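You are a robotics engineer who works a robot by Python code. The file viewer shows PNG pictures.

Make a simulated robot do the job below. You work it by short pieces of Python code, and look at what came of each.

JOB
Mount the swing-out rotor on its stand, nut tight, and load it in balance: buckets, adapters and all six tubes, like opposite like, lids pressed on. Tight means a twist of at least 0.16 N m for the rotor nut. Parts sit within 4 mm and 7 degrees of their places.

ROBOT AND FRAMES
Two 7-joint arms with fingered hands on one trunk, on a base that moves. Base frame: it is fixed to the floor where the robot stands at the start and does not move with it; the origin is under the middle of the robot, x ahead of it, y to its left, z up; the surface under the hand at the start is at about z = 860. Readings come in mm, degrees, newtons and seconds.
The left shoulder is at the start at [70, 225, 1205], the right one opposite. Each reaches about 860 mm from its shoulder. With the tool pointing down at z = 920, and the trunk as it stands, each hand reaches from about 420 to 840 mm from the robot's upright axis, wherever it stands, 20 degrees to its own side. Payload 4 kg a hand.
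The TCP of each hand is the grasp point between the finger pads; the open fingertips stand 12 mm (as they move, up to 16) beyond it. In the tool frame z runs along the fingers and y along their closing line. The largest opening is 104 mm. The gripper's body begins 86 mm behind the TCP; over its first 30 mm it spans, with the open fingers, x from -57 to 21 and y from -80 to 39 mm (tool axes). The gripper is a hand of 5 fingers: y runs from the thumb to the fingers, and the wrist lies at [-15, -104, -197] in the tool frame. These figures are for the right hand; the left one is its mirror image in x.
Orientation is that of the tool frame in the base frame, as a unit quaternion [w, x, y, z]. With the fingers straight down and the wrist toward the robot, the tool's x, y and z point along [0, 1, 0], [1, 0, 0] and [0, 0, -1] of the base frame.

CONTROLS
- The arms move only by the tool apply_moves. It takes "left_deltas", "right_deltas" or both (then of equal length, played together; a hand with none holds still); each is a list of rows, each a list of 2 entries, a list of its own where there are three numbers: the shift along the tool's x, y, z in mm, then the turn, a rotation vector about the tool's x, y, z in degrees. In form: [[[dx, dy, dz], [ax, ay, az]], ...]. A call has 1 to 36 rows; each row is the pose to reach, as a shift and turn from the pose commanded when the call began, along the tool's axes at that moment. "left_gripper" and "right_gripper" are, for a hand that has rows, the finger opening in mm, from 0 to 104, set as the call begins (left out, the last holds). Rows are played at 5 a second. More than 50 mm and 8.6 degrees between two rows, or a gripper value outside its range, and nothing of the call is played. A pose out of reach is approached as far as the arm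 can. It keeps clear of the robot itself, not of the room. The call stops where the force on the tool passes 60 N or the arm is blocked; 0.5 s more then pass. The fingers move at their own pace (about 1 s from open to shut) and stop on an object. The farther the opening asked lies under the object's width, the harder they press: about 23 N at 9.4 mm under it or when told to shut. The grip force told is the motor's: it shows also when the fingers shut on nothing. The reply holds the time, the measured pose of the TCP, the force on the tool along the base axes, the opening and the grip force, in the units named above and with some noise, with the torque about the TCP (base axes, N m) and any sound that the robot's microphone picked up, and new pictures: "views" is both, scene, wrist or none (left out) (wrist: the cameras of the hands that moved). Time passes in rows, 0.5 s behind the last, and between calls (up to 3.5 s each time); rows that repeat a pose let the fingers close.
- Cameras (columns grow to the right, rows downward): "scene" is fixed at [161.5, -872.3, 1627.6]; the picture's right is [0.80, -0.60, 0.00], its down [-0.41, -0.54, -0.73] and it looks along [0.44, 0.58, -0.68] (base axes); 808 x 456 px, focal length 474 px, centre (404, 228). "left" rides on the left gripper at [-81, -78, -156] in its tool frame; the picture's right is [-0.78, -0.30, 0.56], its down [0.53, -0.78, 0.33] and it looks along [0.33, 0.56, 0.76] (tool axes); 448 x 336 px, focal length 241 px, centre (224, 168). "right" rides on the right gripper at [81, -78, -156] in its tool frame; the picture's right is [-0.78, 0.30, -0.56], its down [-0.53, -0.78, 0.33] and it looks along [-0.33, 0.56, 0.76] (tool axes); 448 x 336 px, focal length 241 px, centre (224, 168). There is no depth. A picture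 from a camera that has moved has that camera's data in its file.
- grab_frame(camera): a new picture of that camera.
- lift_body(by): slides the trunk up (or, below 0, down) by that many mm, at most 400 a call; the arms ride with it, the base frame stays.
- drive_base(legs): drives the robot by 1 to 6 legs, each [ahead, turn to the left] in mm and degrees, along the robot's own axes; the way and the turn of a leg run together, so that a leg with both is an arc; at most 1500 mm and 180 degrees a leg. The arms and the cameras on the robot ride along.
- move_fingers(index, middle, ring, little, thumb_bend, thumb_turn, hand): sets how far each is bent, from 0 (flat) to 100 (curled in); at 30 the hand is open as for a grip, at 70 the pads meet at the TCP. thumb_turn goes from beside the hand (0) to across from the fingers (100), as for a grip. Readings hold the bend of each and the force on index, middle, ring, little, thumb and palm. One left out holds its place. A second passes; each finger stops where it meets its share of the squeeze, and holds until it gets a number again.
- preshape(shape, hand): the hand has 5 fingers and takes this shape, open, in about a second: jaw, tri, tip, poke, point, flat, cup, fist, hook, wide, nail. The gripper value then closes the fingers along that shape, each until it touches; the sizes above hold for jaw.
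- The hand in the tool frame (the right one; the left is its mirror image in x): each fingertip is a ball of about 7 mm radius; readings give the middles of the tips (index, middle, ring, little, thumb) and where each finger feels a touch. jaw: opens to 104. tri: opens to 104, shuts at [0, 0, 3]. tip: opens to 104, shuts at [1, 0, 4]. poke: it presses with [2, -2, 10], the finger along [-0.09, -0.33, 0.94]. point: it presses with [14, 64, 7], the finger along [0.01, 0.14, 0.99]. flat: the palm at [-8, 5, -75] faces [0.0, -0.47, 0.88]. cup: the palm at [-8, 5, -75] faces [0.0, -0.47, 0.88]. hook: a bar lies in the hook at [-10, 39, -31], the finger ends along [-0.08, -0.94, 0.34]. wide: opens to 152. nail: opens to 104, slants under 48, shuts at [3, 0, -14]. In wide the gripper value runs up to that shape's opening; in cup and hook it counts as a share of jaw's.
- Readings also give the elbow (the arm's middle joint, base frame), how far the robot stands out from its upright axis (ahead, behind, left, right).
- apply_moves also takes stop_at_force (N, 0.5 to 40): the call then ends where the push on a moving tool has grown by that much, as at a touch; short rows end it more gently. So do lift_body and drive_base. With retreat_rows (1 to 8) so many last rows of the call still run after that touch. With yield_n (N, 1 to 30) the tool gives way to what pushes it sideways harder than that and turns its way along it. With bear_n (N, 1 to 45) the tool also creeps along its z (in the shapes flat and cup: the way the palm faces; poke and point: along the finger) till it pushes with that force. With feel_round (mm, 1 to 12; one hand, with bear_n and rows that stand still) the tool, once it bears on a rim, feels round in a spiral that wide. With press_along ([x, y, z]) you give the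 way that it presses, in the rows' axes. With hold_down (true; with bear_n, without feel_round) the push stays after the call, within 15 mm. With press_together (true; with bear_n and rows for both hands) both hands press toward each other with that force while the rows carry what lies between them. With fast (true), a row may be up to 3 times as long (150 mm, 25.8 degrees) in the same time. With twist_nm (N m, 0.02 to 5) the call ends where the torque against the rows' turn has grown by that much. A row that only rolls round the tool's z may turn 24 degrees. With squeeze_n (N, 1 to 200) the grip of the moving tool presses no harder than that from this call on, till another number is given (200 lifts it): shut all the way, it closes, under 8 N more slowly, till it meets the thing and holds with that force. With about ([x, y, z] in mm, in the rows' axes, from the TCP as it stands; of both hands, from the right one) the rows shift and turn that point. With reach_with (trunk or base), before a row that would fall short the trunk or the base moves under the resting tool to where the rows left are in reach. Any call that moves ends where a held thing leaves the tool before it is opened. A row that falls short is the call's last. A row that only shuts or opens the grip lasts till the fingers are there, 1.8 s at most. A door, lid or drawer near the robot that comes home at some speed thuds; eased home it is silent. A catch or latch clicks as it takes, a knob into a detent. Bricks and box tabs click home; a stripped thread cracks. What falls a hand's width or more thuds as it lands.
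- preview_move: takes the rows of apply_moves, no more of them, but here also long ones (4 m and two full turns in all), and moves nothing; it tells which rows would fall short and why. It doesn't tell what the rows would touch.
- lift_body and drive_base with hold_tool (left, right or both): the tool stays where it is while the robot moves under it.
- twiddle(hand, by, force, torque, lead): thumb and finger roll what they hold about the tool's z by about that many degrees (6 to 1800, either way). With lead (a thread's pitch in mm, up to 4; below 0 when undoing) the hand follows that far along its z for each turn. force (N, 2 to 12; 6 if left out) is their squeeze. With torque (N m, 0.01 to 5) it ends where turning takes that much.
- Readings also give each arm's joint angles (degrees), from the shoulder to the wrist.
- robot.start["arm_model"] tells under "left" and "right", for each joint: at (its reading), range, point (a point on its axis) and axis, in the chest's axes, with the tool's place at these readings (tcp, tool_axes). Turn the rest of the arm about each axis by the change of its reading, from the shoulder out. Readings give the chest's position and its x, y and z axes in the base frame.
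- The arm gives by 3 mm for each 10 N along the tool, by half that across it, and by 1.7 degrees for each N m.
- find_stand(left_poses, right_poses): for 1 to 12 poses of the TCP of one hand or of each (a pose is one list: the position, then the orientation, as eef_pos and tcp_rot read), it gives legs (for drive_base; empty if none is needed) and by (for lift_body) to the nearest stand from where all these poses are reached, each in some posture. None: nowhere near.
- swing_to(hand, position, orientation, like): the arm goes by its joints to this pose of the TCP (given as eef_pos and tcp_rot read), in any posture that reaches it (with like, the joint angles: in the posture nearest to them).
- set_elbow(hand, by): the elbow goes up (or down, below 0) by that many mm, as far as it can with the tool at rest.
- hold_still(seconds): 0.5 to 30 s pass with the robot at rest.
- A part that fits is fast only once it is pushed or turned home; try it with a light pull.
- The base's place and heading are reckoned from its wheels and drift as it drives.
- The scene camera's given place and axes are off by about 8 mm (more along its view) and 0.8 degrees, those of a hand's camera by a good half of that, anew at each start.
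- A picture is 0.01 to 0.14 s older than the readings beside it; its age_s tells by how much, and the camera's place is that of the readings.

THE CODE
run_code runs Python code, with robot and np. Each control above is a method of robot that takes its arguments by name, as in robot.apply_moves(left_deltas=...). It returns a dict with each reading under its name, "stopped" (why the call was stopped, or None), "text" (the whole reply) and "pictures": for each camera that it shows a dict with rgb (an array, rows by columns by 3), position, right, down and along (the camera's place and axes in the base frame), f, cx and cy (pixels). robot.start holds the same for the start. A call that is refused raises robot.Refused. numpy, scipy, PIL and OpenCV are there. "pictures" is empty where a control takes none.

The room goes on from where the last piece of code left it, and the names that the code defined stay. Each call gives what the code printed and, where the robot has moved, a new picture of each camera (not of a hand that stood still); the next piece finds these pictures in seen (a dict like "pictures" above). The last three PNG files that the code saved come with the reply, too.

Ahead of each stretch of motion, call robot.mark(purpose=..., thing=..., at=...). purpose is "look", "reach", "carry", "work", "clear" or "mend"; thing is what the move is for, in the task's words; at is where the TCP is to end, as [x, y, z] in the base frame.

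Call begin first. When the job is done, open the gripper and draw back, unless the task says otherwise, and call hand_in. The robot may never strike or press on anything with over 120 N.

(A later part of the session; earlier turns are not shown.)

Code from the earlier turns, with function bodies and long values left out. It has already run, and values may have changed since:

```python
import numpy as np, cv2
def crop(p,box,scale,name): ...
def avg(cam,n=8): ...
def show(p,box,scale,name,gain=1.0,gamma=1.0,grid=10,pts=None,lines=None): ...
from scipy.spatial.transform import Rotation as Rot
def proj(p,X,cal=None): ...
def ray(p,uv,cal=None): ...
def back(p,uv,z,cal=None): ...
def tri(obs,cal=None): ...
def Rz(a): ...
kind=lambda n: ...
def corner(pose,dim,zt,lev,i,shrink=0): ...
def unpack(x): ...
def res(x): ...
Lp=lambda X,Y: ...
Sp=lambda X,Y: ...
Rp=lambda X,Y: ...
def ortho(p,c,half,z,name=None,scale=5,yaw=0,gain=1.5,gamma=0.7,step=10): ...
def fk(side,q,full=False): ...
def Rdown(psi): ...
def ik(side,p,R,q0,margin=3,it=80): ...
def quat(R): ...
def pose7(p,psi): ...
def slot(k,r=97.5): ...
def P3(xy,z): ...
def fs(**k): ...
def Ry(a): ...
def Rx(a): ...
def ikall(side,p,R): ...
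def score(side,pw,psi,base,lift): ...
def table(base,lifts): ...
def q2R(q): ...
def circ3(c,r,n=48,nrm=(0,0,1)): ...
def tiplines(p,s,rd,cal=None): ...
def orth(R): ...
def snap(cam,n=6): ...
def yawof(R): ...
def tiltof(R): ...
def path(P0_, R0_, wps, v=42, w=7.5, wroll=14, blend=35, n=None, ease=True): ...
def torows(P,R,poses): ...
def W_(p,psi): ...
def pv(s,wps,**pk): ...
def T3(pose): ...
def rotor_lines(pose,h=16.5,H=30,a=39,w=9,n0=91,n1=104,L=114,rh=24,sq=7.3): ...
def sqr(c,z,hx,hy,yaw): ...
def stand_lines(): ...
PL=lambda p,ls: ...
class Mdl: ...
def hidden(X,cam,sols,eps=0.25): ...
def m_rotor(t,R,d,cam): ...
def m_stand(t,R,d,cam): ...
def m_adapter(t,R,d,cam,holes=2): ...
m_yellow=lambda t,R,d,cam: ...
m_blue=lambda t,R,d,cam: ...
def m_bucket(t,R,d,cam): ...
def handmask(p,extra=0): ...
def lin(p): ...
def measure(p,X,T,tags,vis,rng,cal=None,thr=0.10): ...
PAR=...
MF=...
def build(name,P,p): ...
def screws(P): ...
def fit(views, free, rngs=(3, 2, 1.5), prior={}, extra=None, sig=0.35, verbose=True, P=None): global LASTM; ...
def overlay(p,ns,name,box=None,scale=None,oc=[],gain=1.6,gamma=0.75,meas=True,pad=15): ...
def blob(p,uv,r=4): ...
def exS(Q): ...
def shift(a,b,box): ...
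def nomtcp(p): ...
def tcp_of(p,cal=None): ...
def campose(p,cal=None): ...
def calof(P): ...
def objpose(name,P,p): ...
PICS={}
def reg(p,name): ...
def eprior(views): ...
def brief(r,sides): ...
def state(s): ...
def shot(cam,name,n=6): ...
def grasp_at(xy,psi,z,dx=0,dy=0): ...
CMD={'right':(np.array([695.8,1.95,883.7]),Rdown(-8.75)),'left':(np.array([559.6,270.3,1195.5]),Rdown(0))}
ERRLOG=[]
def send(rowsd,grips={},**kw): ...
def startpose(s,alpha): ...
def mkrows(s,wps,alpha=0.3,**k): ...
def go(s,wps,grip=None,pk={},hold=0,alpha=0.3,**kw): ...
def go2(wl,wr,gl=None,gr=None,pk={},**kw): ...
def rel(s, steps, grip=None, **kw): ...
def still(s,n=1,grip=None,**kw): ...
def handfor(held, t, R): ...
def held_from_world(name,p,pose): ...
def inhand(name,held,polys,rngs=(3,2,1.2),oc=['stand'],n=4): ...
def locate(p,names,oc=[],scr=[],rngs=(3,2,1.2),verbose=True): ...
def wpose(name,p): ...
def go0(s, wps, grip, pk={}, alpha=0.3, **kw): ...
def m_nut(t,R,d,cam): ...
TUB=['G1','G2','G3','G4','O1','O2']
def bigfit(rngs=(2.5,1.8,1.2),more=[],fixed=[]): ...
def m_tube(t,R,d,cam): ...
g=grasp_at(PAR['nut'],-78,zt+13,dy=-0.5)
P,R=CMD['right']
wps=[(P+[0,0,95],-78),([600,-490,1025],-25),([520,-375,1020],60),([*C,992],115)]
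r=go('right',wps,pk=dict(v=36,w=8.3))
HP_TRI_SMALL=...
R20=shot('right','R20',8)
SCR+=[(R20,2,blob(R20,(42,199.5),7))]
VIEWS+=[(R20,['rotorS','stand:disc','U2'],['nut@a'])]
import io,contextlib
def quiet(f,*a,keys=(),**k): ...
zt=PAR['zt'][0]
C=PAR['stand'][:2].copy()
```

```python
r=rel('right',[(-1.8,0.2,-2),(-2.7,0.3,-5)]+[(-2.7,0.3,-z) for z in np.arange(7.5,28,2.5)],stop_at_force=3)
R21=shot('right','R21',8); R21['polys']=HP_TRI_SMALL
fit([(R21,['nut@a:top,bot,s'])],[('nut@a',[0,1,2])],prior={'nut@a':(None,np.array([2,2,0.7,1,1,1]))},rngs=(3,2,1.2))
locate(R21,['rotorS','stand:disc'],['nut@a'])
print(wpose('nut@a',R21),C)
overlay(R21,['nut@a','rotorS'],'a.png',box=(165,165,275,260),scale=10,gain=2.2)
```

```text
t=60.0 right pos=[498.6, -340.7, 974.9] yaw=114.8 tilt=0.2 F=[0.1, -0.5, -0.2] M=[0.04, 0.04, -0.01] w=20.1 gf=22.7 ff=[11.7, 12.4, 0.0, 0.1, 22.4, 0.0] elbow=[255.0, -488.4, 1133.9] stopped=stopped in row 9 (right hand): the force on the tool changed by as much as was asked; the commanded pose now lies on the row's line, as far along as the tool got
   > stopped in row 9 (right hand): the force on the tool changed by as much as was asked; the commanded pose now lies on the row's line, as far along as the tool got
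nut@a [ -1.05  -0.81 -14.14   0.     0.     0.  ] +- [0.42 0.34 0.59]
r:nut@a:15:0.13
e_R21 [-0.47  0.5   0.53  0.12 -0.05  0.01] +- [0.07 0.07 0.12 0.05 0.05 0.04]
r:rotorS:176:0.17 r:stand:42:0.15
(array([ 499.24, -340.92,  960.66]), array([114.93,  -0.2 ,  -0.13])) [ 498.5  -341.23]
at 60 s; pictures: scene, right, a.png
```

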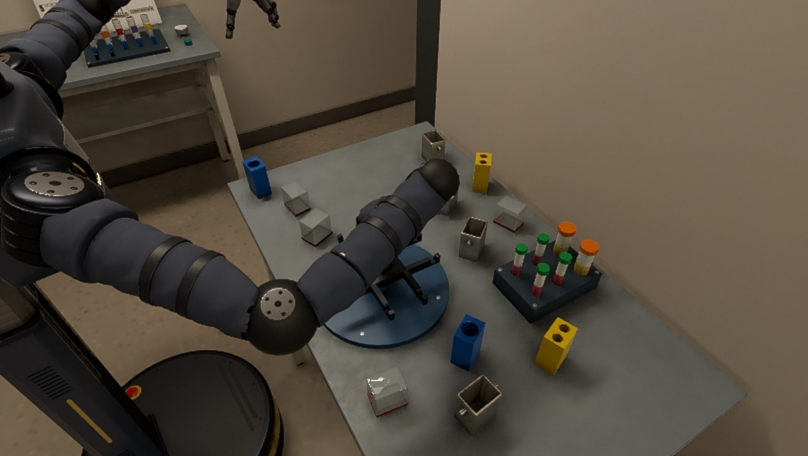

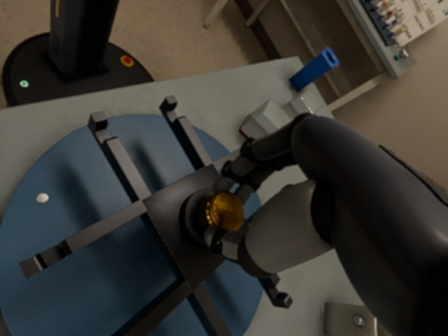

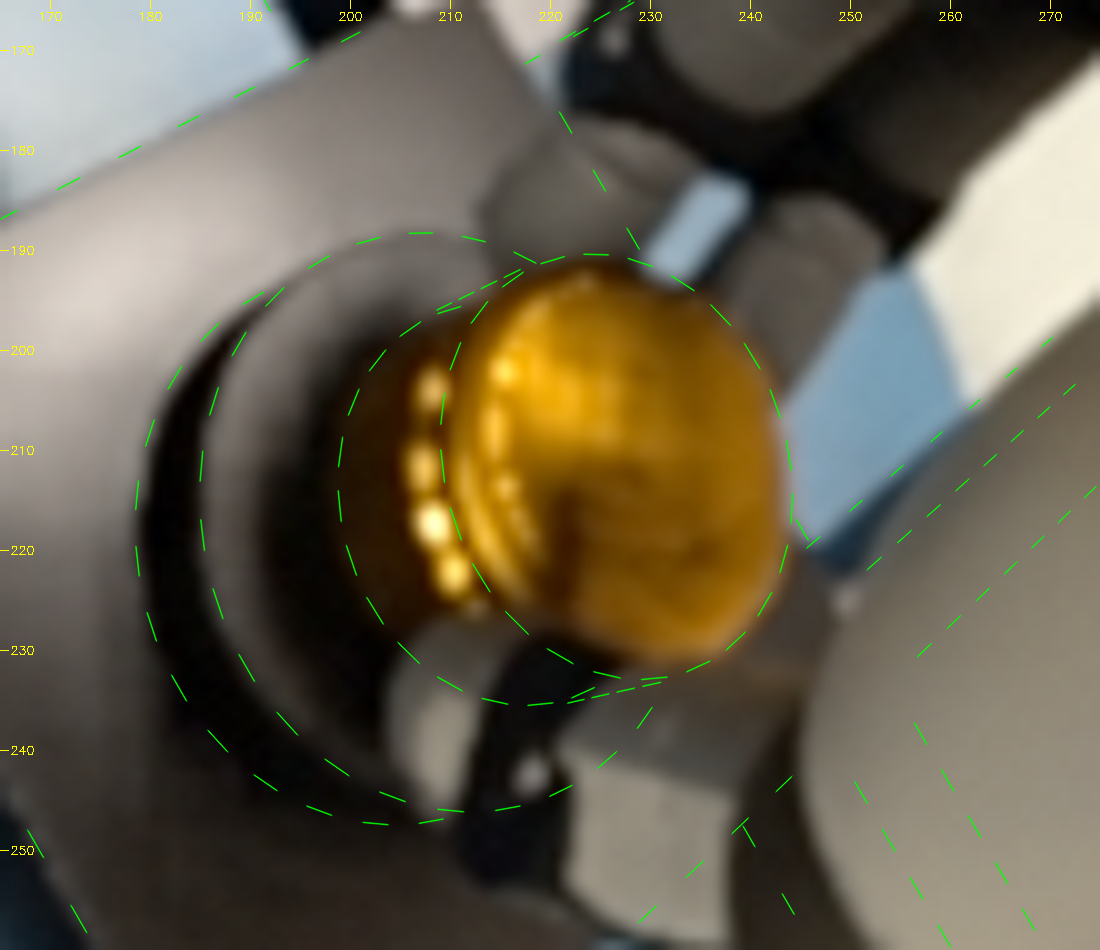

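```python
def roll_rows(total,step=15):
    N=int(np.ceil(abs(total)/step))+1
    t=np.arange(1,N+1); v=np.minimum(np.minimum(t,N+1-t),2).astype(float); a=np.cumsum(v)/v.sum()*total
    return [[[0,0,0],[0,0,float(x)]] for x in a]
print(robot.preview_move(right_deltas=roll_rows(180))['text'])
robot.mark(purpose='work',thing='rotor nut',at=[499,-341,970])
r=send({'right':roll_rows(180)},bear_n=3,twist_nm=0.13,squeeze_n=11,about=[-0.8,-0.9,0])
print(r.get('right_touch'),r["right joints allow a turn about the tool's z of"] if "right joints allow a turn about the tool's z of" in r else '')
def nutlook(name):
    p=shot('right',name,8); p['polys']=HP_TRI_SMALL
    locate(p,['rotorS','stand:disc'],['nut@a'])
    fit([(p,['nut@a:top,bot,s'])],[('nut@a',[0,1,2])],prior={'nut@a':(None,np.array([2,2,0.7,1,1,1]))},rngs=(3,2,1.2))
    print(wpose('nut@a',p),C)
    overlay(p,['nut@a','rotorS'],'a.png',box=(165,165,275,260),scale=8,gain=2.2); return p
R22=nutlook('R22')
```

```text
every row is in reach
right fingertips at the last pose, as now bent (base frame): [[512.0, -351.0, 970.0], [496.0, -359.0, 970.0], [472.0, -347.0, 1040.0], [461.0, -352.0, 1045.0], [489.0, -321.0, 971.0]]
t=63.1 right pos=[499.6, -342.4, 973.9] yaw=-64.8 tilt=0.4 F=[-0.1, -0.7, 2.4] M=[-0.05, -0.01, -0.02] w=22.5 gf=11.3 ff=[6.8, 7.2, 0.1, 0.1, 10.6, 0.0] elbow=[245.4, -488.4, 1113.2] stopped=None
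[[6.1, 13.1, 4.1], [-6.5, 12.9, 3.3], None, None, [1.3, -16.3, 3.8]] [60.0, -270.0]
e_R22 [-0.32 -0.21  0.91  0.05  0.12 -0.07] +- [0.07 0.07 0.12 0.06 0.05 0.04]
r:rotorS:179:0.17 r:stand:41:0.09
nut@a [ -1.44  -0.82 -14.4    0.     0.     0.  ] +- [0.49 0.37 0.62]
r:nut@a:12:0.25
(array([ 498.45, -341.55,  959.97]), array([-64.85,   0.18,  -0.25])) [ 498.5  -341.23]
at 63 s; pictures: scene, right, a.png
```

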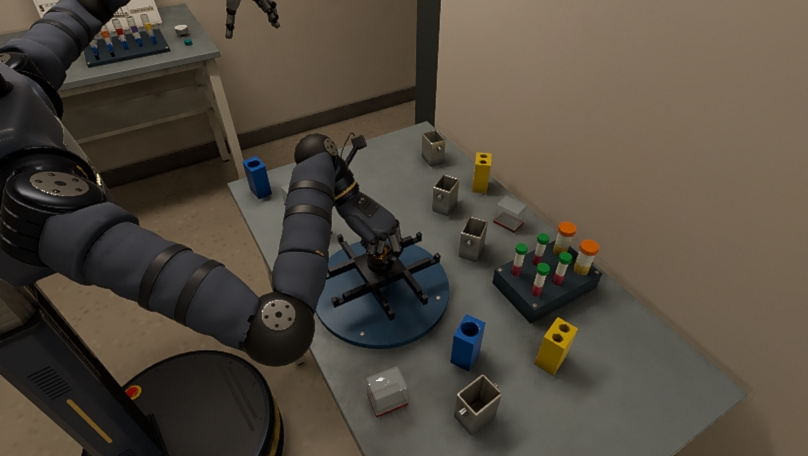

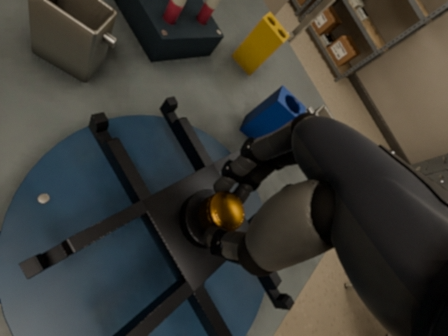

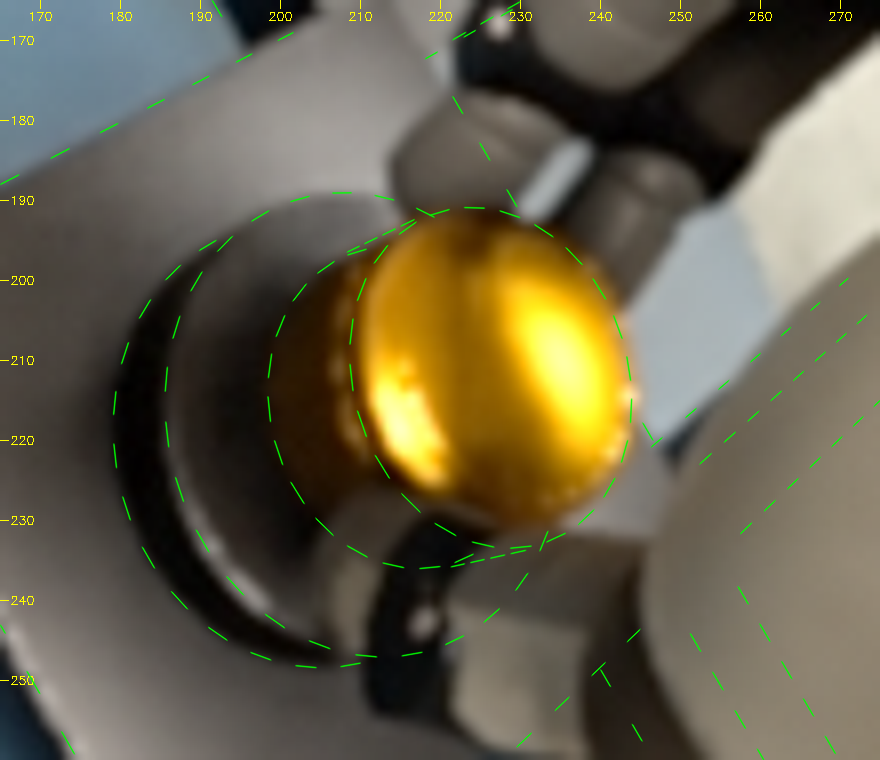

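```python
def stroke(zb,name,hi=122,total=195,tw=0.13,sq=11):
    psi=yawof(CMD['right'][1]); backang=(hi-psi)%360
    P,R=startpose('right',0.3); Pt=grasp_at(C,hi,zb+14.2,dx=0.8,dy=0.9)
    rr=roll_rows(-backang,21); d=R.T@(Pt-P)
    rows=[[[0,0,0],[0,0,0]]]+rr+[[[float(x) for x in d],rr[-1][1]]]
    r=send({'right':rows},{'right':46})
    rows=[[[0,0,0],[0,0,0]]]
    r=send({'right':rows},{'right':0},squeeze_n=sq); print(r.get('right_touch'))
    r=send({'right':roll_rows(total,17)},bear_n=3,twist_nm=tw,about=[-0.8,-0.9,0]); print(r.get('right_touch'))
    p=nutlook(name); return r,wpose('nut@a',p)[0][2]
r,zb=stroke(960.0,'R23')
```

```text
t=66.9 right pos=[496.0, -339.0, 972.5] yaw=121.8 tilt=0.3 F=[0.0, 0.4, -0.4] M=[0.0, -0.02, 0.0] w=45.7 gf=0.1 ff=[0.0, 0.0, 0.0, 0.0, 0.0, 0.0] elbow=[262.1, -482.9, 1141.4] stopped=None
   measured-commanded [-1.5   1.1  -1.33] [ 0.17  0.22 -0.14]
t=68.4 right pos=[496.2, -339.1, 972.0] yaw=121.7 tilt=0.2 F=[0.0, 0.8, 0.9] M=[-0.02, 0.02, -0.01] w=24.3 gf=7.7 ff=[3.2, 3.7, 0.1, 0.0, 6.4, 0.0] elbow=[262.1, -482.9, 1141.4] stopped=None
   measured-commanded [-1.28  0.96 -1.78] [ 0.13  0.28 -0.27]
[[7.5, 11.5, 4.4], [-6.2, 13.4, 4.4], None, None, [-0.1, -18.0, 3.9]]
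t=71.6 right pos=[500.4, -342.8, 970.6] yaw=-73.4 tilt=0.6 F=[1.5, -2.7, 4.3] M=[0.02, 0.0, 0.01] w=23.7 gf=10.6 ff=[6.9, 5.7, 0.1, 0.0, 9.8, 0.0] elbow=[259.0, -486.9, 1140.7] stopped=None
[[6.9, 11.8, 4.3], [-6.4, 13.0, 3.4], None, None, [0.9, -16.5, 1.9]]
e_R23 [-0.3  -0.35  0.84  0.03  0.16  0.12] +- [0.07 0.07 0.12 0.06 0.04 0.04]
r:rotorS:199:0.19 r:stand:43:0.08
nut@a [  0.06  -2.16 -14.1    0.     0.     0.  ] +- [0.88 0.65 0.65]
r:nut@a:6:0.20
(array([ 497.69, -343.41,  957.3 ]), array([-73.39,   0.46,  -0.22])) [ 498.5  -341.23]
at 72 s; pictures: scene, right, a.png
```

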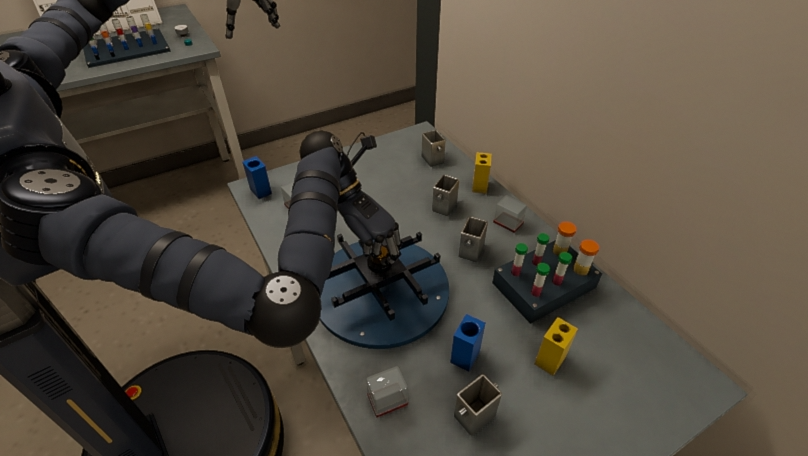

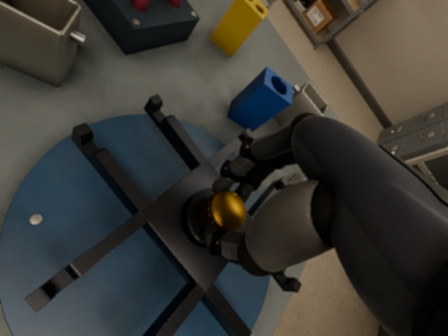

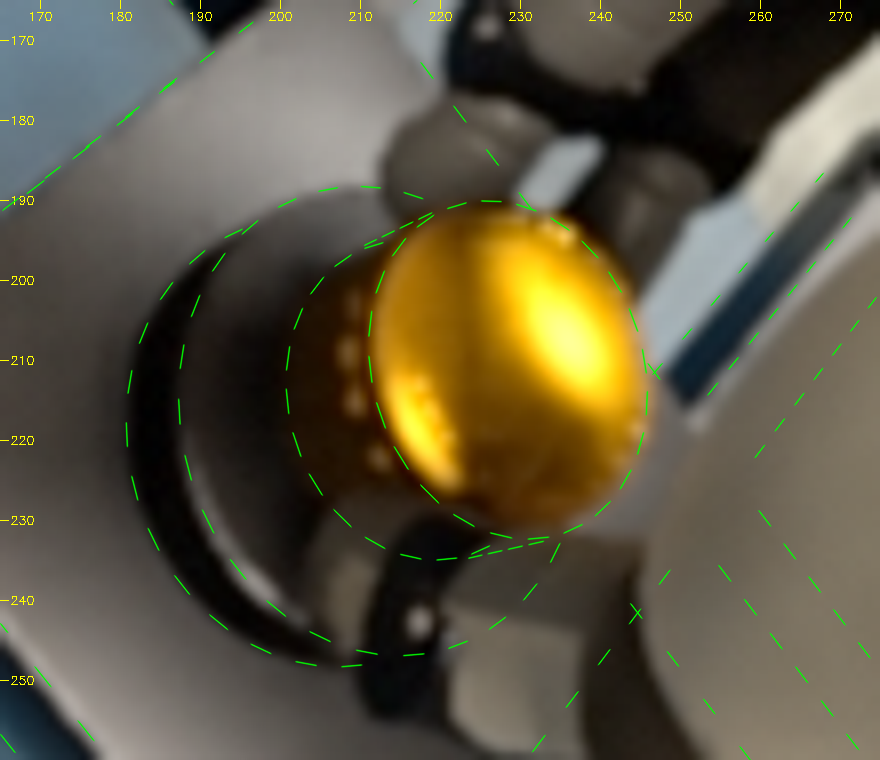

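```python
PAR['nutS']=np.array([*C,960,0,0,0.])
def nutz(p,rngs=(3,2,1.2)):
    p2=dict(p); p2['polys']=[[(201,230),(222,228),(232,236),(252,228),(280,176),(320,176),(338,252),(270,280),(235,266),(208,254)]]
    fit([(p2,['nutS:top,in,s'])],[('nutS',[2])],rngs=rngs,verbose=False); return PAR['nutS'][2]
for p in (R21,R22,R23):
    print(nutz(p),len(LASTM[0][2]))
overlay(R23,['nutS'],'a.png',box=(185,175,260,250),scale=10,gain=2.2)
```

```text
Traceback (most recent call last):
  File "code48", line 6, in <module>
    for p in (R21,R22,R23):
                      ^^^
NameError: name 'R23' is not defined
at 72 s; pictures: none, as the robot has not moved
```

```python
for n in ('R21','R22','R23'):
    print(nutz(PICS[n]),len(LASTM[0][2]))
overlay(PICS['R23'],['nutS'],'a.png',box=(185,175,260,250),scale=10,gain=2.2)
```

```text
961.0132901617499 23
960.8533046237153 15
960.1320283987307 19
at 72 s; pictures: a.png
```

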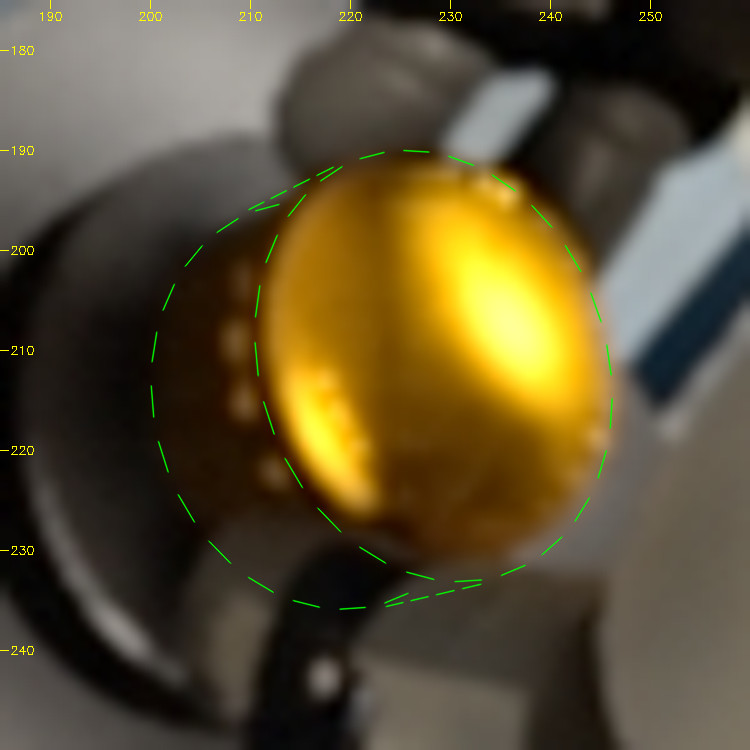

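```python
r=rel('right',[(0,0,1),(0,0,2),(0,0,3),(0,0,4),(0,0,4),(0,0,4)],stop_at_force=9); print(r.get('right_mean force'),r.get('right_touch'))
p=shot('right','R24',8); p['polys']=HP_TRI_SMALL; locate(p,['rotorS','stand:disc'],['nut@a']); print(nutz(p,(4,3,2,1.2)))
overlay(p,['nutS'],'a.png',box=(185,175,260,250),scale=10,gain=2.2)
```

```text
t=72.9 right pos=[499.4, -341.1, 971.6] yaw=-73.4 tilt=0.2 F=[0.8, -3.7, -0.1] M=[-0.01, -0.01, -0.02] w=23.5 gf=11.1 ff=[6.8, 6.0, 0.1, 0.0, 8.3, 0.0] elbow=[262.9, -488.3, 1167.9] stopped=None
   measured-commanded [-0.32  0.56 -2.91] [-0.02  0.56  0.06]
[0.62, -3.27, 0.29] [[6.5, 11.5, 4.2], [-7.2, 14.4, 3.5], None, None, [0.9, -15.6, 3.2]]
e_R24 [-0.04 -0.68  0.61 -0.01  0.08  0.11] +- [0.07 0.07 0.12 0.06 0.05 0.04]
r:rotorS:195:0.18 r:stand:44:0.08
959.8439384414996
at 73 s; pictures: scene, a.png
```

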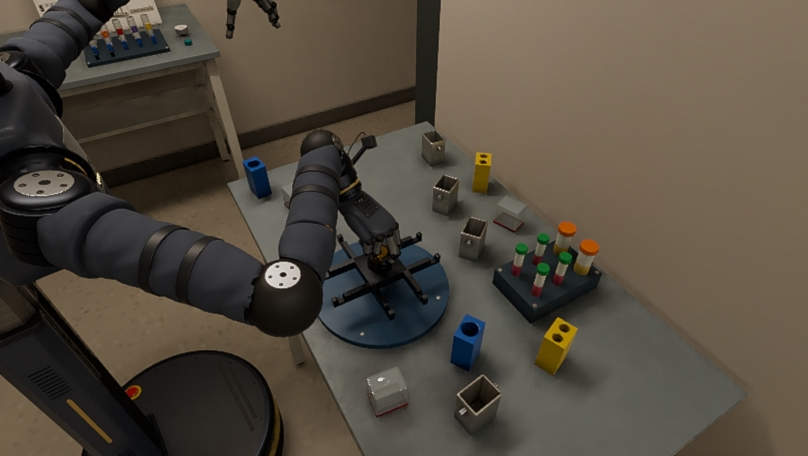

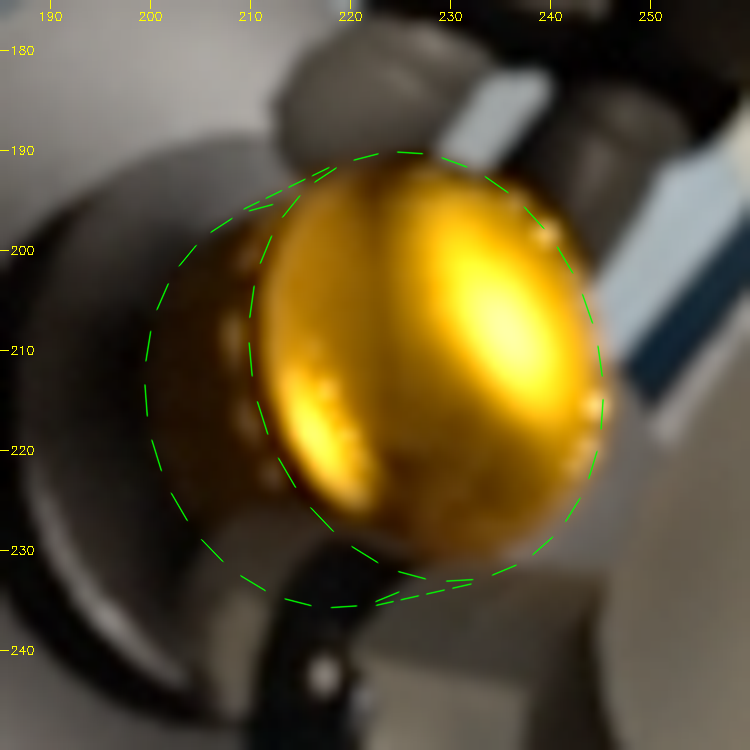

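```python
def send(rowsd,grips={},**kw):
    a={s+'_deltas':rows for s,rows in rowsd.items()}
    a.update({s+'_gripper':g for s,g in grips.items() if g is not None})
    r=robot.apply_moves(**a,**kw); brief(r,list(rowsd))
    for s,rows in rowsd.items():
        P,R=CMD[s]; Pm,Rm=state(s)
        if r['stopped'] is None and not any(k in kw for k in ('bear_n','yield_n')):
            CMD[s]=(P+R@np.array(rows[-1][0]),orth(R@Rot.from_rotvec(rows[-1][1],degrees=True).as_matrix()))
            e=Pm-CMD[s][0]; er=Rot.from_matrix(Rm@CMD[s][1].T).as_rotvec(degrees=True)
            ERRLOG.append((s,e,er)); print('   measured-commanded',e,er)
        else: CMD[s]=(Pm-np.array(r[s+'_wrist_force'])*[0.15,0.15,0.35],Rm)
    return r
CMD['right']=(state('right')[0]+[0,0.5,0.5],CMD['right'][1])
r=rel('right',[(0,0,1),(0,0,2),(0,0,3),(0,0,3),(0,0,3)],stop_at_force=6); print(r.get('right_mean force'),r.get('right_touch'))
p=shot('right','R25',8); p['polys']=HP_TRI_SMALL; locate(p,['rotorS','stand:disc'],['nut@a']); print(nutz(p,(4,3,2,1.2)))
overlay(p,['nutS'],'a.png',box=(185,175,260,250),scale=10,gain=2.2)
```

```text
t=74.1 right pos=[499.3, -341.0, 972.1] yaw=-73.4 tilt=0.2 F=[1.9, -3.3, -4.5] M=[-0.07, 0.02, 0.03] w=24.7 gf=10.8 ff=[6.8, 5.7, 0.0, 0.1, 7.6, 0.0] elbow=[263.2, -489.4, 1181.0] stopped=None
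   measured-commanded [-0.15 -0.59 -2.49] [-0.11  0.71  0.1 ]
[1.36, -3.43, -3.95] [[7.3, 13.1, 3.9], [-7.4, 14.1, 4.7], None, None, [0.1, -15.7, 1.6]]
e_R25 [ 0.11 -0.46  0.12  0.03  0.07  0.06] +- [0.07 0.07 0.12 0.06 0.05 0.04]
r:rotorS:197:0.19 r:stand:43:0.09
962.7746732619502
at 74 s; pictures: scene, a.png
```

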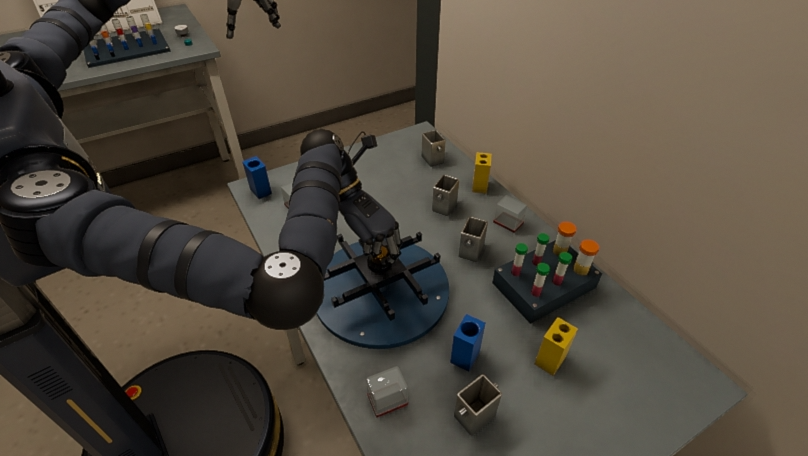

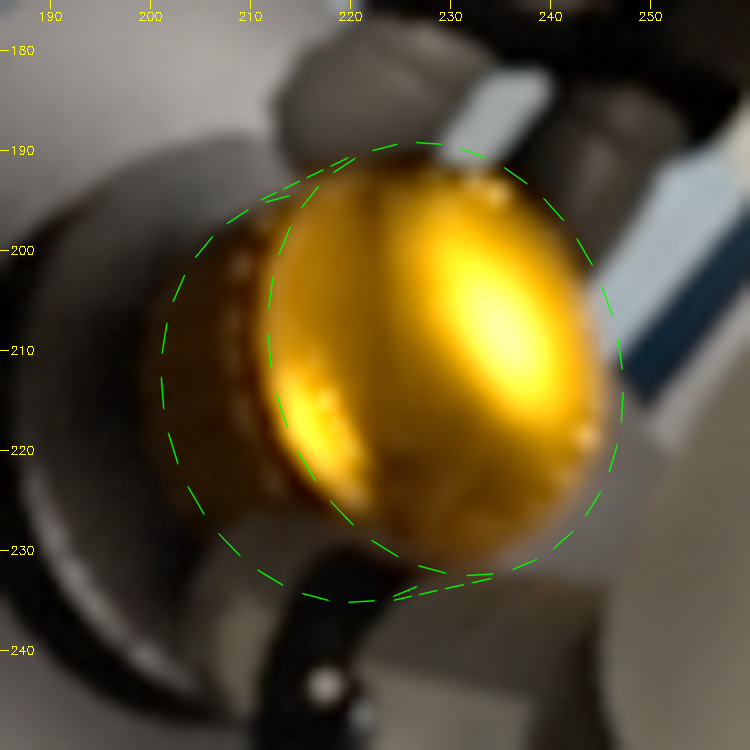

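```python
def nutz(p,rngs=(2,1.2)):
    p2=dict(p); p2['polys']=[[(201,230),(222,228),(232,236),(252,228),(280,176),(320,176),(338,252),(270,280),(235,266),(208,254)],[(180,170),(226,170),(226,260),(180,260)]]
    fit([(p2,['nutS:top'])],[('nutS',[2])],rngs=rngs,verbose=False); return PAR['nutS'][2]
for n in ('R21','R22','R23','R24','R25'):
    PAR['nutS'][2]=960; print(n,nutz(PICS[n]),len(LASTM[0][2]))
def stroke(zb,name,hi=135,total=215,tw=0.13,sq=11):
    psi=yawof(CMD['right'][1]); backang=(hi-psi)%360
    P,R=startpose('right',0.0); Pt=grasp_at(C,hi,zb+15,dx=0.8,dy=0.9)+[1.0,-0.7,0]; d=R.T@(Pt-P)
    rr=roll_rows(-backang,22)
    r=send({'right':[[[0,0,0],[0,0,0]]]+rr+[[[float(x) for x in d],rr[-1][1]]]},{'right':44})
    r=send({'right':[[[0,0,0],[0,0,0]]]},{'right':0},squeeze_n=sq)
    r=send({'right':roll_rows(total,18)},bear_n=2.5,twist_nm=tw,about=[-0.8,-0.9,0]); print(r.get('right_touch'))
    p=shot('right',name,6); p['polys']=HP_TRI_SMALL; locate(p,['rotorS','stand:disc'],['nut@a'],verbose=False)
    PAR['nutS'][2]=zb-0.7; z=nutz(p); print('nut z',z,len(LASTM[0][2]))
    overlay(p,['nutS'],'a.png',box=(175,170,270,255),scale=8,gain=2.2)
    return r,z
zb=959.8
for k in range(2):
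    r,zb=stroke(zb,f'R26_{k}')
    if r['stopped']: break
```

```text
R21 961.3122347656176 9
R22 960.6069531534708 7
R23 960.167174926104 9
R24 960.0530824162663 8
R25 960.0618405189012 7
t=79.0 right pos=[497.1, -341.8, 973.3] yaw=135.5 tilt=0.4 F=[-0.2, -0.3, -0.1] M=[-0.03, 0.01, -0.01] w=43.4 gf=0.0 ff=[0.0, 0.0, 0.0, 0.1, 0.0, 0.0] elbow=[279.9, -477.4, 1182.2] stopped=None
   measured-commanded [-1.67  0.43 -0.59] [0.35 0.47 0.45]
t=80.3 right pos=[497.5, -341.5, 973.1] yaw=135.4 tilt=0.3 F=[-0.3, 0.4, 0.1] M=[0.01, 0.0, 0.0] w=25.3 gf=9.5 ff=[3.7, 3.5, 0.0, 0.0, 7.0, 0.0] elbow=[279.9, -477.4, 1182.2] stopped=None
   measured-commanded [-1.31  0.67 -0.8 ] [0.19 0.49 0.33]
t=83.4 right pos=[500.4, -342.3, 973.3] yaw=-79.6 tilt=0.5 F=[2.4, -0.7, 3.5] M=[0.04, -0.02, 0.03] w=23.8 gf=10.9 ff=[7.2, 5.7, 0.1, 0.0, 11.0, 0.0] elbow=[271.1, -482.1, 1165.1] stopped=None
[[6.6, 12.4, 4.0], [-7.1, 12.2, 3.7], None, None, [-0.2, -16.7, 4.2]]
nut z 959.198391536343 7
t=87.8 right pos=[496.8, -342.3, 975.1] yaw=135.0 tilt=0.3 F=[0.1, -0.3, -0.4] M=[-0.02, -0.03, 0.0] w=43.7 gf=0.0 ff=[0.0, 0.1, 0.1, 0.0, 0.0, 0.0] elbow=[282.5, -478.8, 1186.4] stopped=None
   measured-commanded [-2.39  0.45  0.9 ] [-0.04  0.13 -0.06]
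t=89.2 right pos=[497.3, -342.4, 974.9] yaw=134.9 tilt=0.3 F=[0.3, 0.4, 0.9] M=[-0.01, -0.03, -0.03] w=22.4 gf=11.1 ff=[5.7, 4.9, 0.0, 0.0, 10.5, 0.1] elbow=[282.5, -478.8, 1186.4] stopped=None
   measured-commanded [-0.95  0.27  0.35] [-0.24  0.22 -0.12]
t=92.3 right pos=[499.9, -342.9, 973.6] yaw=-80.0 tilt=0.4 F=[0.6, -2.0, 2.5] M=[0.05, -0.02, 0.02] w=23.2 gf=10.9 ff=[8.9, 5.9, 0.0, 0.0, 11.0, 0.0] elbow=[267.9, -486.5, 1164.7] stopped=None
[[7.6, 12.9, 3.9], [-7.5, 13.0, 4.9], None, None, [0.5, -15.5, 3.7]]
nut z 958.0463233026757 8
at 92 s; pictures: scene, right, a.png
```

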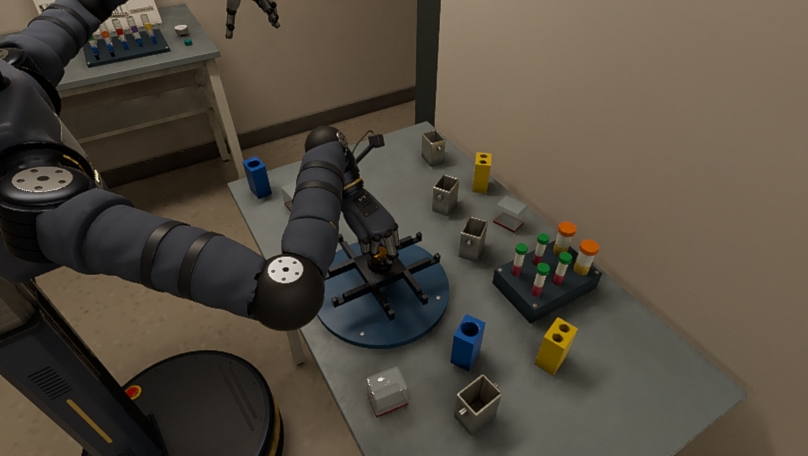

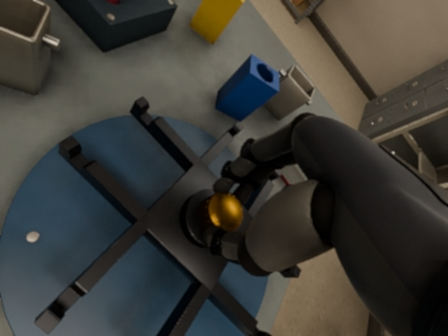

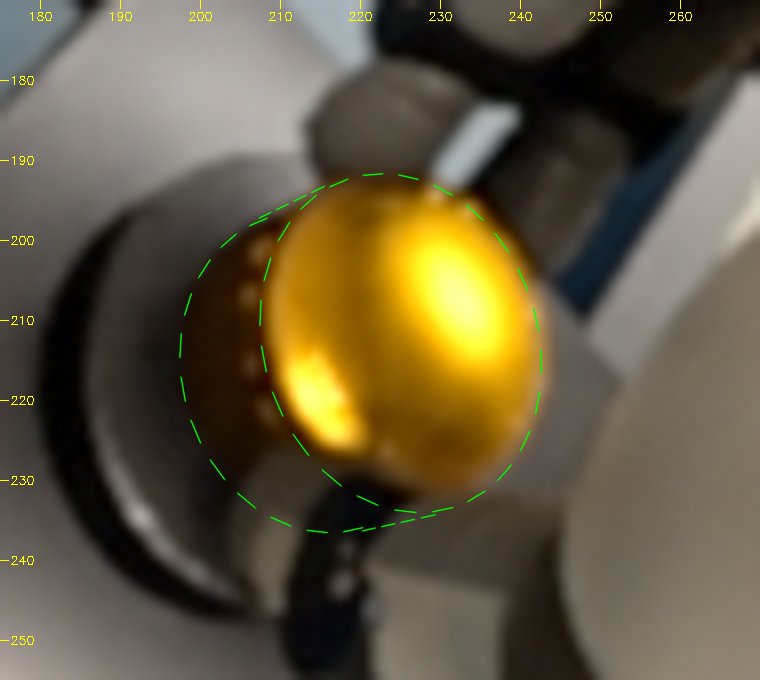

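```python
for k in range(2,6):
    r,zb=stroke(zb,f'R26_{k}')
    if r['stopped']: break
```

```text
t=96.3 right pos=[497.0, -341.6, 972.0] yaw=135.0 tilt=0.2 F=[-0.9, -0.3, -1.1] M=[-0.01, 0.0, -0.01] w=43.4 gf=0.0 ff=[0.0, 0.0, 0.0, 0.1, 0.2, 0.0] elbow=[280.2, -478.7, 1193.2] stopped=None
   measured-commanded [-1.8  -0.21 -0.76] [-0.07  0.25 -0.01]
t=97.6 right pos=[496.1, -341.5, 973.3] yaw=134.8 tilt=0.1 F=[0.0, 0.7, -0.3] M=[-0.02, 0.02, 0.02] w=24.5 gf=9.1 ff=[4.4, 3.4, 0.0, 0.1, 7.7, 0.1] elbow=[280.2, -478.7, 1193.2] stopped=None
   measured-commanded [-1.94 -0.14 -0.28] [-0.22  0.32 -0.19]
t=100.6 right pos=[499.1, -342.2, 972.4] yaw=-79.8 tilt=0.7 F=[0.6, -1.5, 2.9] M=[-0.02, 0.0, 0.03] w=22.5 gf=11.6 ff=[8.1, 6.1, 0.1, 0.0, 10.3, 0.1] elbow=[266.4, -486.2, 1161.3] stopped=None
[[7.1, 12.0, 4.1], [-5.3, 14.4, 4.2], None, None, [-0.4, -16.7, 3.1]]
nut z 957.1122970062837 7
t=104.6 right pos=[497.4, -341.1, 970.7] yaw=134.7 tilt=0.2 F=[-0.1, -0.8, 0.4] M=[0.0, 0.02, 0.0] w=44.5 gf=0.2 ff=[0.0, 0.1, 0.1, 0.0, 0.0, 0.0] elbow=[279.6, -477.1, 1187.5] stopped=None
   measured-commanded [-1.66  0.97 -1.18] [-0.06  0.57 -0.23]
t=105.9 right pos=[497.3, -340.4, 970.1] yaw=134.6 tilt=0.2 F=[0.1, 0.1, 0.6] M=[0.05, 0.02, 0.04] w=26.1 gf=7.6 ff=[3.1, 3.8, 0.1, 0.0, 6.0, 0.0] elbow=[279.6, -477.1, 1187.5] stopped=None
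   measured-commanded [-1.64  1.4  -1.74] [-0.24  0.61 -0.34]
t=108.9 right pos=[498.8, -341.6, 970.3] yaw=-80.1 tilt=0.7 F=[-1.0, 1.3, 2.7] M=[-0.01, 0.03, 0.03] w=23.8 gf=11.6 ff=[6.5, 5.9, 0.0, 0.0, 10.6, 0.0] elbow=[270.3, -483.2, 1159.2] stopped=None
[[7.2, 12.8, 3.6], [-6.4, 14.1, 4.5], None, None, [-0.4, -16.0, 3.3]]
nut z 956.3943229821803 6
t=112.9 right pos=[499.3, -342.6, 970.2] yaw=134.8 tilt=0.3 F=[-0.4, -0.4, -0.1] M=[0.02, -0.01, -0.01] w=43.0 gf=0.0 ff=[0.0, 0.0, 0.0, 0.1, 0.1, 0.0] elbow=[280.6, -477.4, 1184.4] stopped=None
   measured-commanded [-0.11 -1.11 -0.91] [ 0.13  0.46 -0.16]
t=115.1 right pos=[499.5, -342.5, 969.9] yaw=134.8 tilt=0.2 F=[-1.8, 0.2, -0.8] M=[0.0, -0.01, -0.01] w=26.3 gf=10.0 ff=[4.5, 4.4, 0.1, 0.0, 7.6, 0.0] elbow=[280.6, -477.4, 1184.4] stopped=None
   measured-commanded [ 0.11 -1.01 -1.22] [-0.01  0.56 -0.23]
t=118.2 right pos=[500.5, -340.7, 968.3] yaw=-80.1 tilt=0.5 F=[-1.4, 2.3, 2.6] M=[0.0, -0.01, 0.11] w=25.4 gf=11.2 ff=[5.8, 4.1, 0.0, 0.0, 11.0, 0.0] elbow=[269.5, -481.4, 1156.4] stopped=None
[[6.4, 13.3, 3.2], [-6.7, 13.5, 3.0], None, None, [-2.4, -16.3, 2.4]]
nut z 955.7733154599484 7
t=122.8 right pos=[497.4, -343.7, 969.5] yaw=135.1 tilt=0.2 F=[0.4, -0.6, -0.7] M=[-0.01, -0.02, -0.03] w=44.3 gf=0.1 ff=[0.0, 0.0, 0.1, 0.1, 0.0, 0.0] elbow=[280.7, -478.1, 1179.3] stopped=None
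   measured-commanded [-0.37 -1.99 -0.79] [0.01 0.39 0.09]
t=124.3 right pos=[497.7, -343.8, 969.1] yaw=135.0 tilt=0.4 F=[-0.3, -0.1, -0.5] M=[-0.02, 0.03, -0.01] w=28.3 gf=6.6 ff=[2.1, 3.5, 0.0, 0.1, 4.9, 0.1] elbow=[280.7, -478.1, 1179.3] stopped=None
   measured-commanded [-0.13 -2.1  -1.18] [-0.04  0.36  0.01]
t=125.4 right pos=[500.0, -340.5, 969.2] yaw=112.3 tilt=0.4 F=[2.8, 0.4, 0.4] M=[0.0, 0.01, 0.06] w=25.9 gf=11.6 ff=[5.9, 5.2, 0.1, 0.0, 11.2, 0.1] elbow=[245.9, -501.7, 1176.6] stopped=stopped in row 3 (right hand): the torque grew by the amount asked; the commanded pose is now the measured one
   > stopped in row 3 (right hand): the torque grew by the amount asked; the commanded pose is now the measured one
[[7.0, 15.2, 3.9], [-5.9, 16.0, 3.3], None, None, [0.5, -15.3, 3.1]]
nut z 955.9633222221726 10
at 125 s; pictures: scene, right, a.png
```

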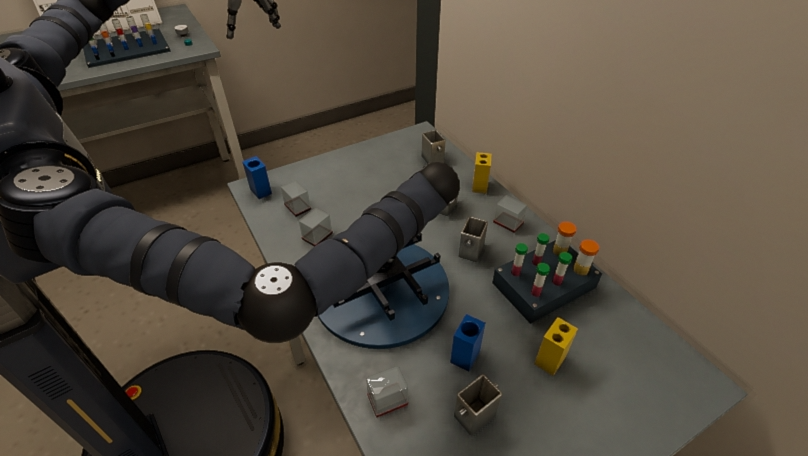

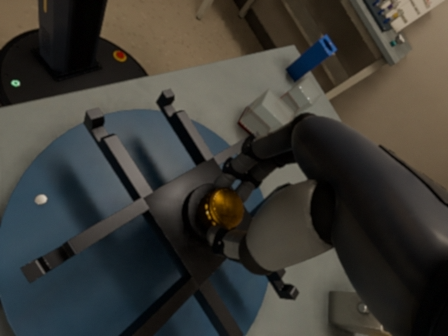

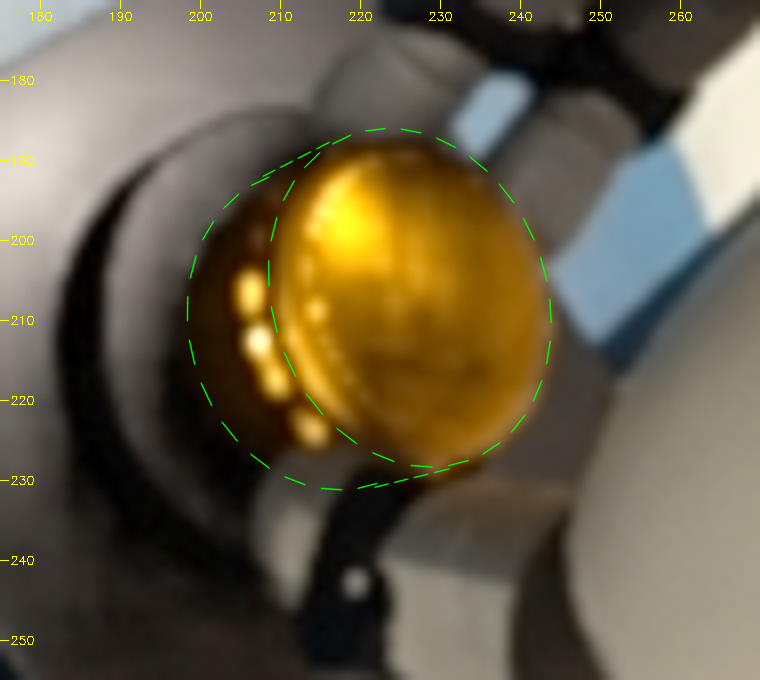

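```python
r=send({'right':[[[0,0,0],[0,0,0]]]*2},{'right':0},squeeze_n=200); m0=r['right_moment'][2]
r=send({'right':[[[0,0,0],[0,0,float(a)]] for a in np.arange(3,61,3)]},twist_nm=float(max(0.1,0.24-max(m0,0))),about=[-0.3,0.3,0]); print(r.get('right_touch'),r['right_fingertips'])
```

```text
t=126.2 right pos=[500.1, -340.7, 969.4] yaw=112.3 tilt=0.3 F=[5.4, 1.6, 0.7] M=[0.0, -0.01, -0.01] w=22.3 gf=22.4 ff=[11.3, 9.8, 0.1, 0.0, 20.6, 0.0] elbow=[248.9, -498.7, 1174.5] stopped=None
   measured-commanded [0.55 0.25 0.03] [ 0.19 -0.27 -0.1 ]
t=129.4 right pos=[497.0, -342.8, 968.7] yaw=92.4 tilt=0.1 F=[-0.8, 0.9, 1.0] M=[0.09, 0.02, 0.21] w=21.8 gf=22.7 ff=[13.1, 11.9, 0.0, 0.0, 21.3, 0.0] elbow=[211.4, -519.0, 1177.0] stopped=stopped in row 8 (right hand): the torque grew by the amount asked; the commanded pose is now the measured one
   > stopped in row 8 (right hand): the torque grew by the amount asked; the commanded pose is now the measured one
[[8.1, 14.7, 3.7], [-7.1, 15.4, 3.4], None, None, [0.2, -14.7, 2.0]] [[10.0, 17.8, 4.2], [-8.3, 20.3, 3.9], [-25.0, -3.2, -65.9], [-37.6, -5.5, -70.1], [-0.8, -17.6, 1.9]]
at 129 s; pictures: scene, right
```

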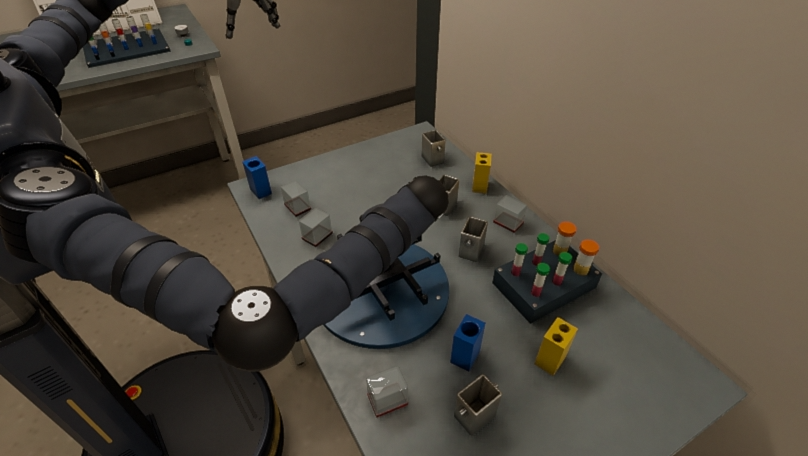

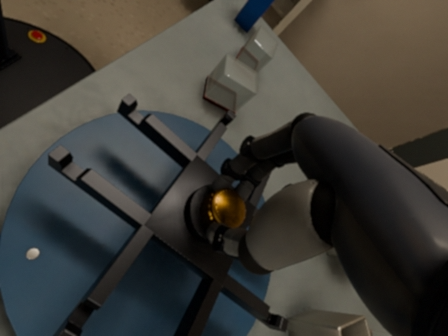

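```python
r=robot.hold_still(seconds=0.5); brief(r,['right'])
def topgrasp(name,psi,depth,dims='d_bucket'): return grasp_at(PAR[name],psi,PAR['zt'][0]+PAR[dims][2]-depth)
psi=PAR['B3'][2]-90; g=topgrasp('B3',psi,7); print(g,psi)
P,R=CMD['right']
wps=[(P+[0,0,45],yawof(R)-5),([600,-350,1030],20),(g+[-8,0,70],psi+5),(g+[0,0,30],psi)]
pv('right',wps,v=36,w=8.3)
```

```text
t=129.9 right pos=[497.0, -342.8, 968.7] yaw=92.4 tilt=0.1 F=[-0.6, 0.1, 0.4] M=[0.05, -0.01, 0.2] w=21.4 gf=23.3 ff=[12.9, 11.9, 0.0, 0.0, 21.3, 0.0] elbow=[211.4, -519.0, 1177.0] stopped=None
[ 723.64 -370.36  929.62] -60.10140521545193
22 rows: every row is in reach
right fingertips at the last pose, as now bent (base frame): [[742.0, -384.0, 955.0], [726.0, -395.0, 955.0], [700.0, -382.0, 1024.0], [689.0, -386.0, 1029.0], [715.0, -357.0, 957.0]]
at 130 s; pictures: scene
```

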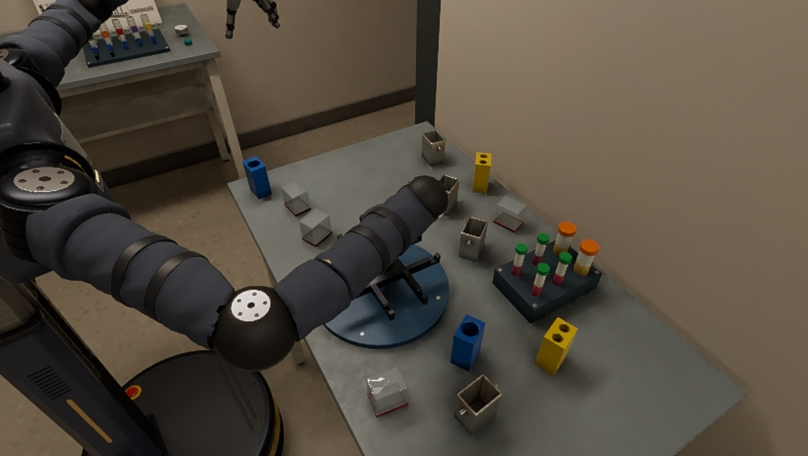

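```python
robot.mark(purpose='clear',thing='rotor nut',at=[497,-343,1010])
r=go0('right',[(P+[0,0,42],yawof(R)-4),([545,-345,1025],60)],64,alpha=0,pk=dict(v=36,w=8.3))
R27=shot('right','R27',6); S27=shot('scene','S27',6)
robot.mark(purpose='reach',thing='bucket',at=[float(v) for v in g])
r=go('right',[([660,-360,1025],-25),(g+[0,0,55],psi),(g,psi)],pk=dict(v=30,w=8.3,blend=30))
print(state('right')[0]-g)
HP_TRI_MID=[[(216,165),(228,143),(255,122),(292,115),(320,190),(262,188),(243,190),(225,182)],[(192,258),(205,246),(238,244),(252,205),(280,176),(320,176),(338,252),(270,290),(235,288),(200,282)]]
R28=shot('right','R28',6); R28['polys']=HP_TRI_MID
overlay(R28,['B3'],'a.png',box=(100,100,330,320),scale=4.5)
overlay(S27,['rotorS','nutS'],'b.png',pad=30)
```

```text
t=132.9 right pos=[545.4, -345.5, 1026.8] yaw=59.5 tilt=0.4 F=[0.6, 0.3, -0.1] M=[-0.01, -0.05, 0.01] w=62.8 gf=0.1 ff=[0.1, 0.0, 0.0, 0.0, 0.1, 0.0] elbow=[208.3, -524.9, 1191.4] stopped=None
   measured-commanded [-0.11 -0.59  1.19] [-0.16  0.36 -0.47]
t=136.9 right pos=[723.0, -371.1, 929.3] yaw=-60.5 tilt=0.1 F=[-0.9, 0.6, 0.1] M=[-0.03, 0.0, -0.01] w=62.8 gf=0.0 ff=[0.0, 0.1, 0.1, 0.1, 0.1, 0.0] elbow=[359.1, -369.6, 1164.3] stopped=None
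   measured-commanded [-1.14 -2.63 -0.05] [-0.12  0.15 -0.49]
[-0.86 -1.93 -0.1 ]
at 137 s; pictures: scene, right, a.png, b.png
```

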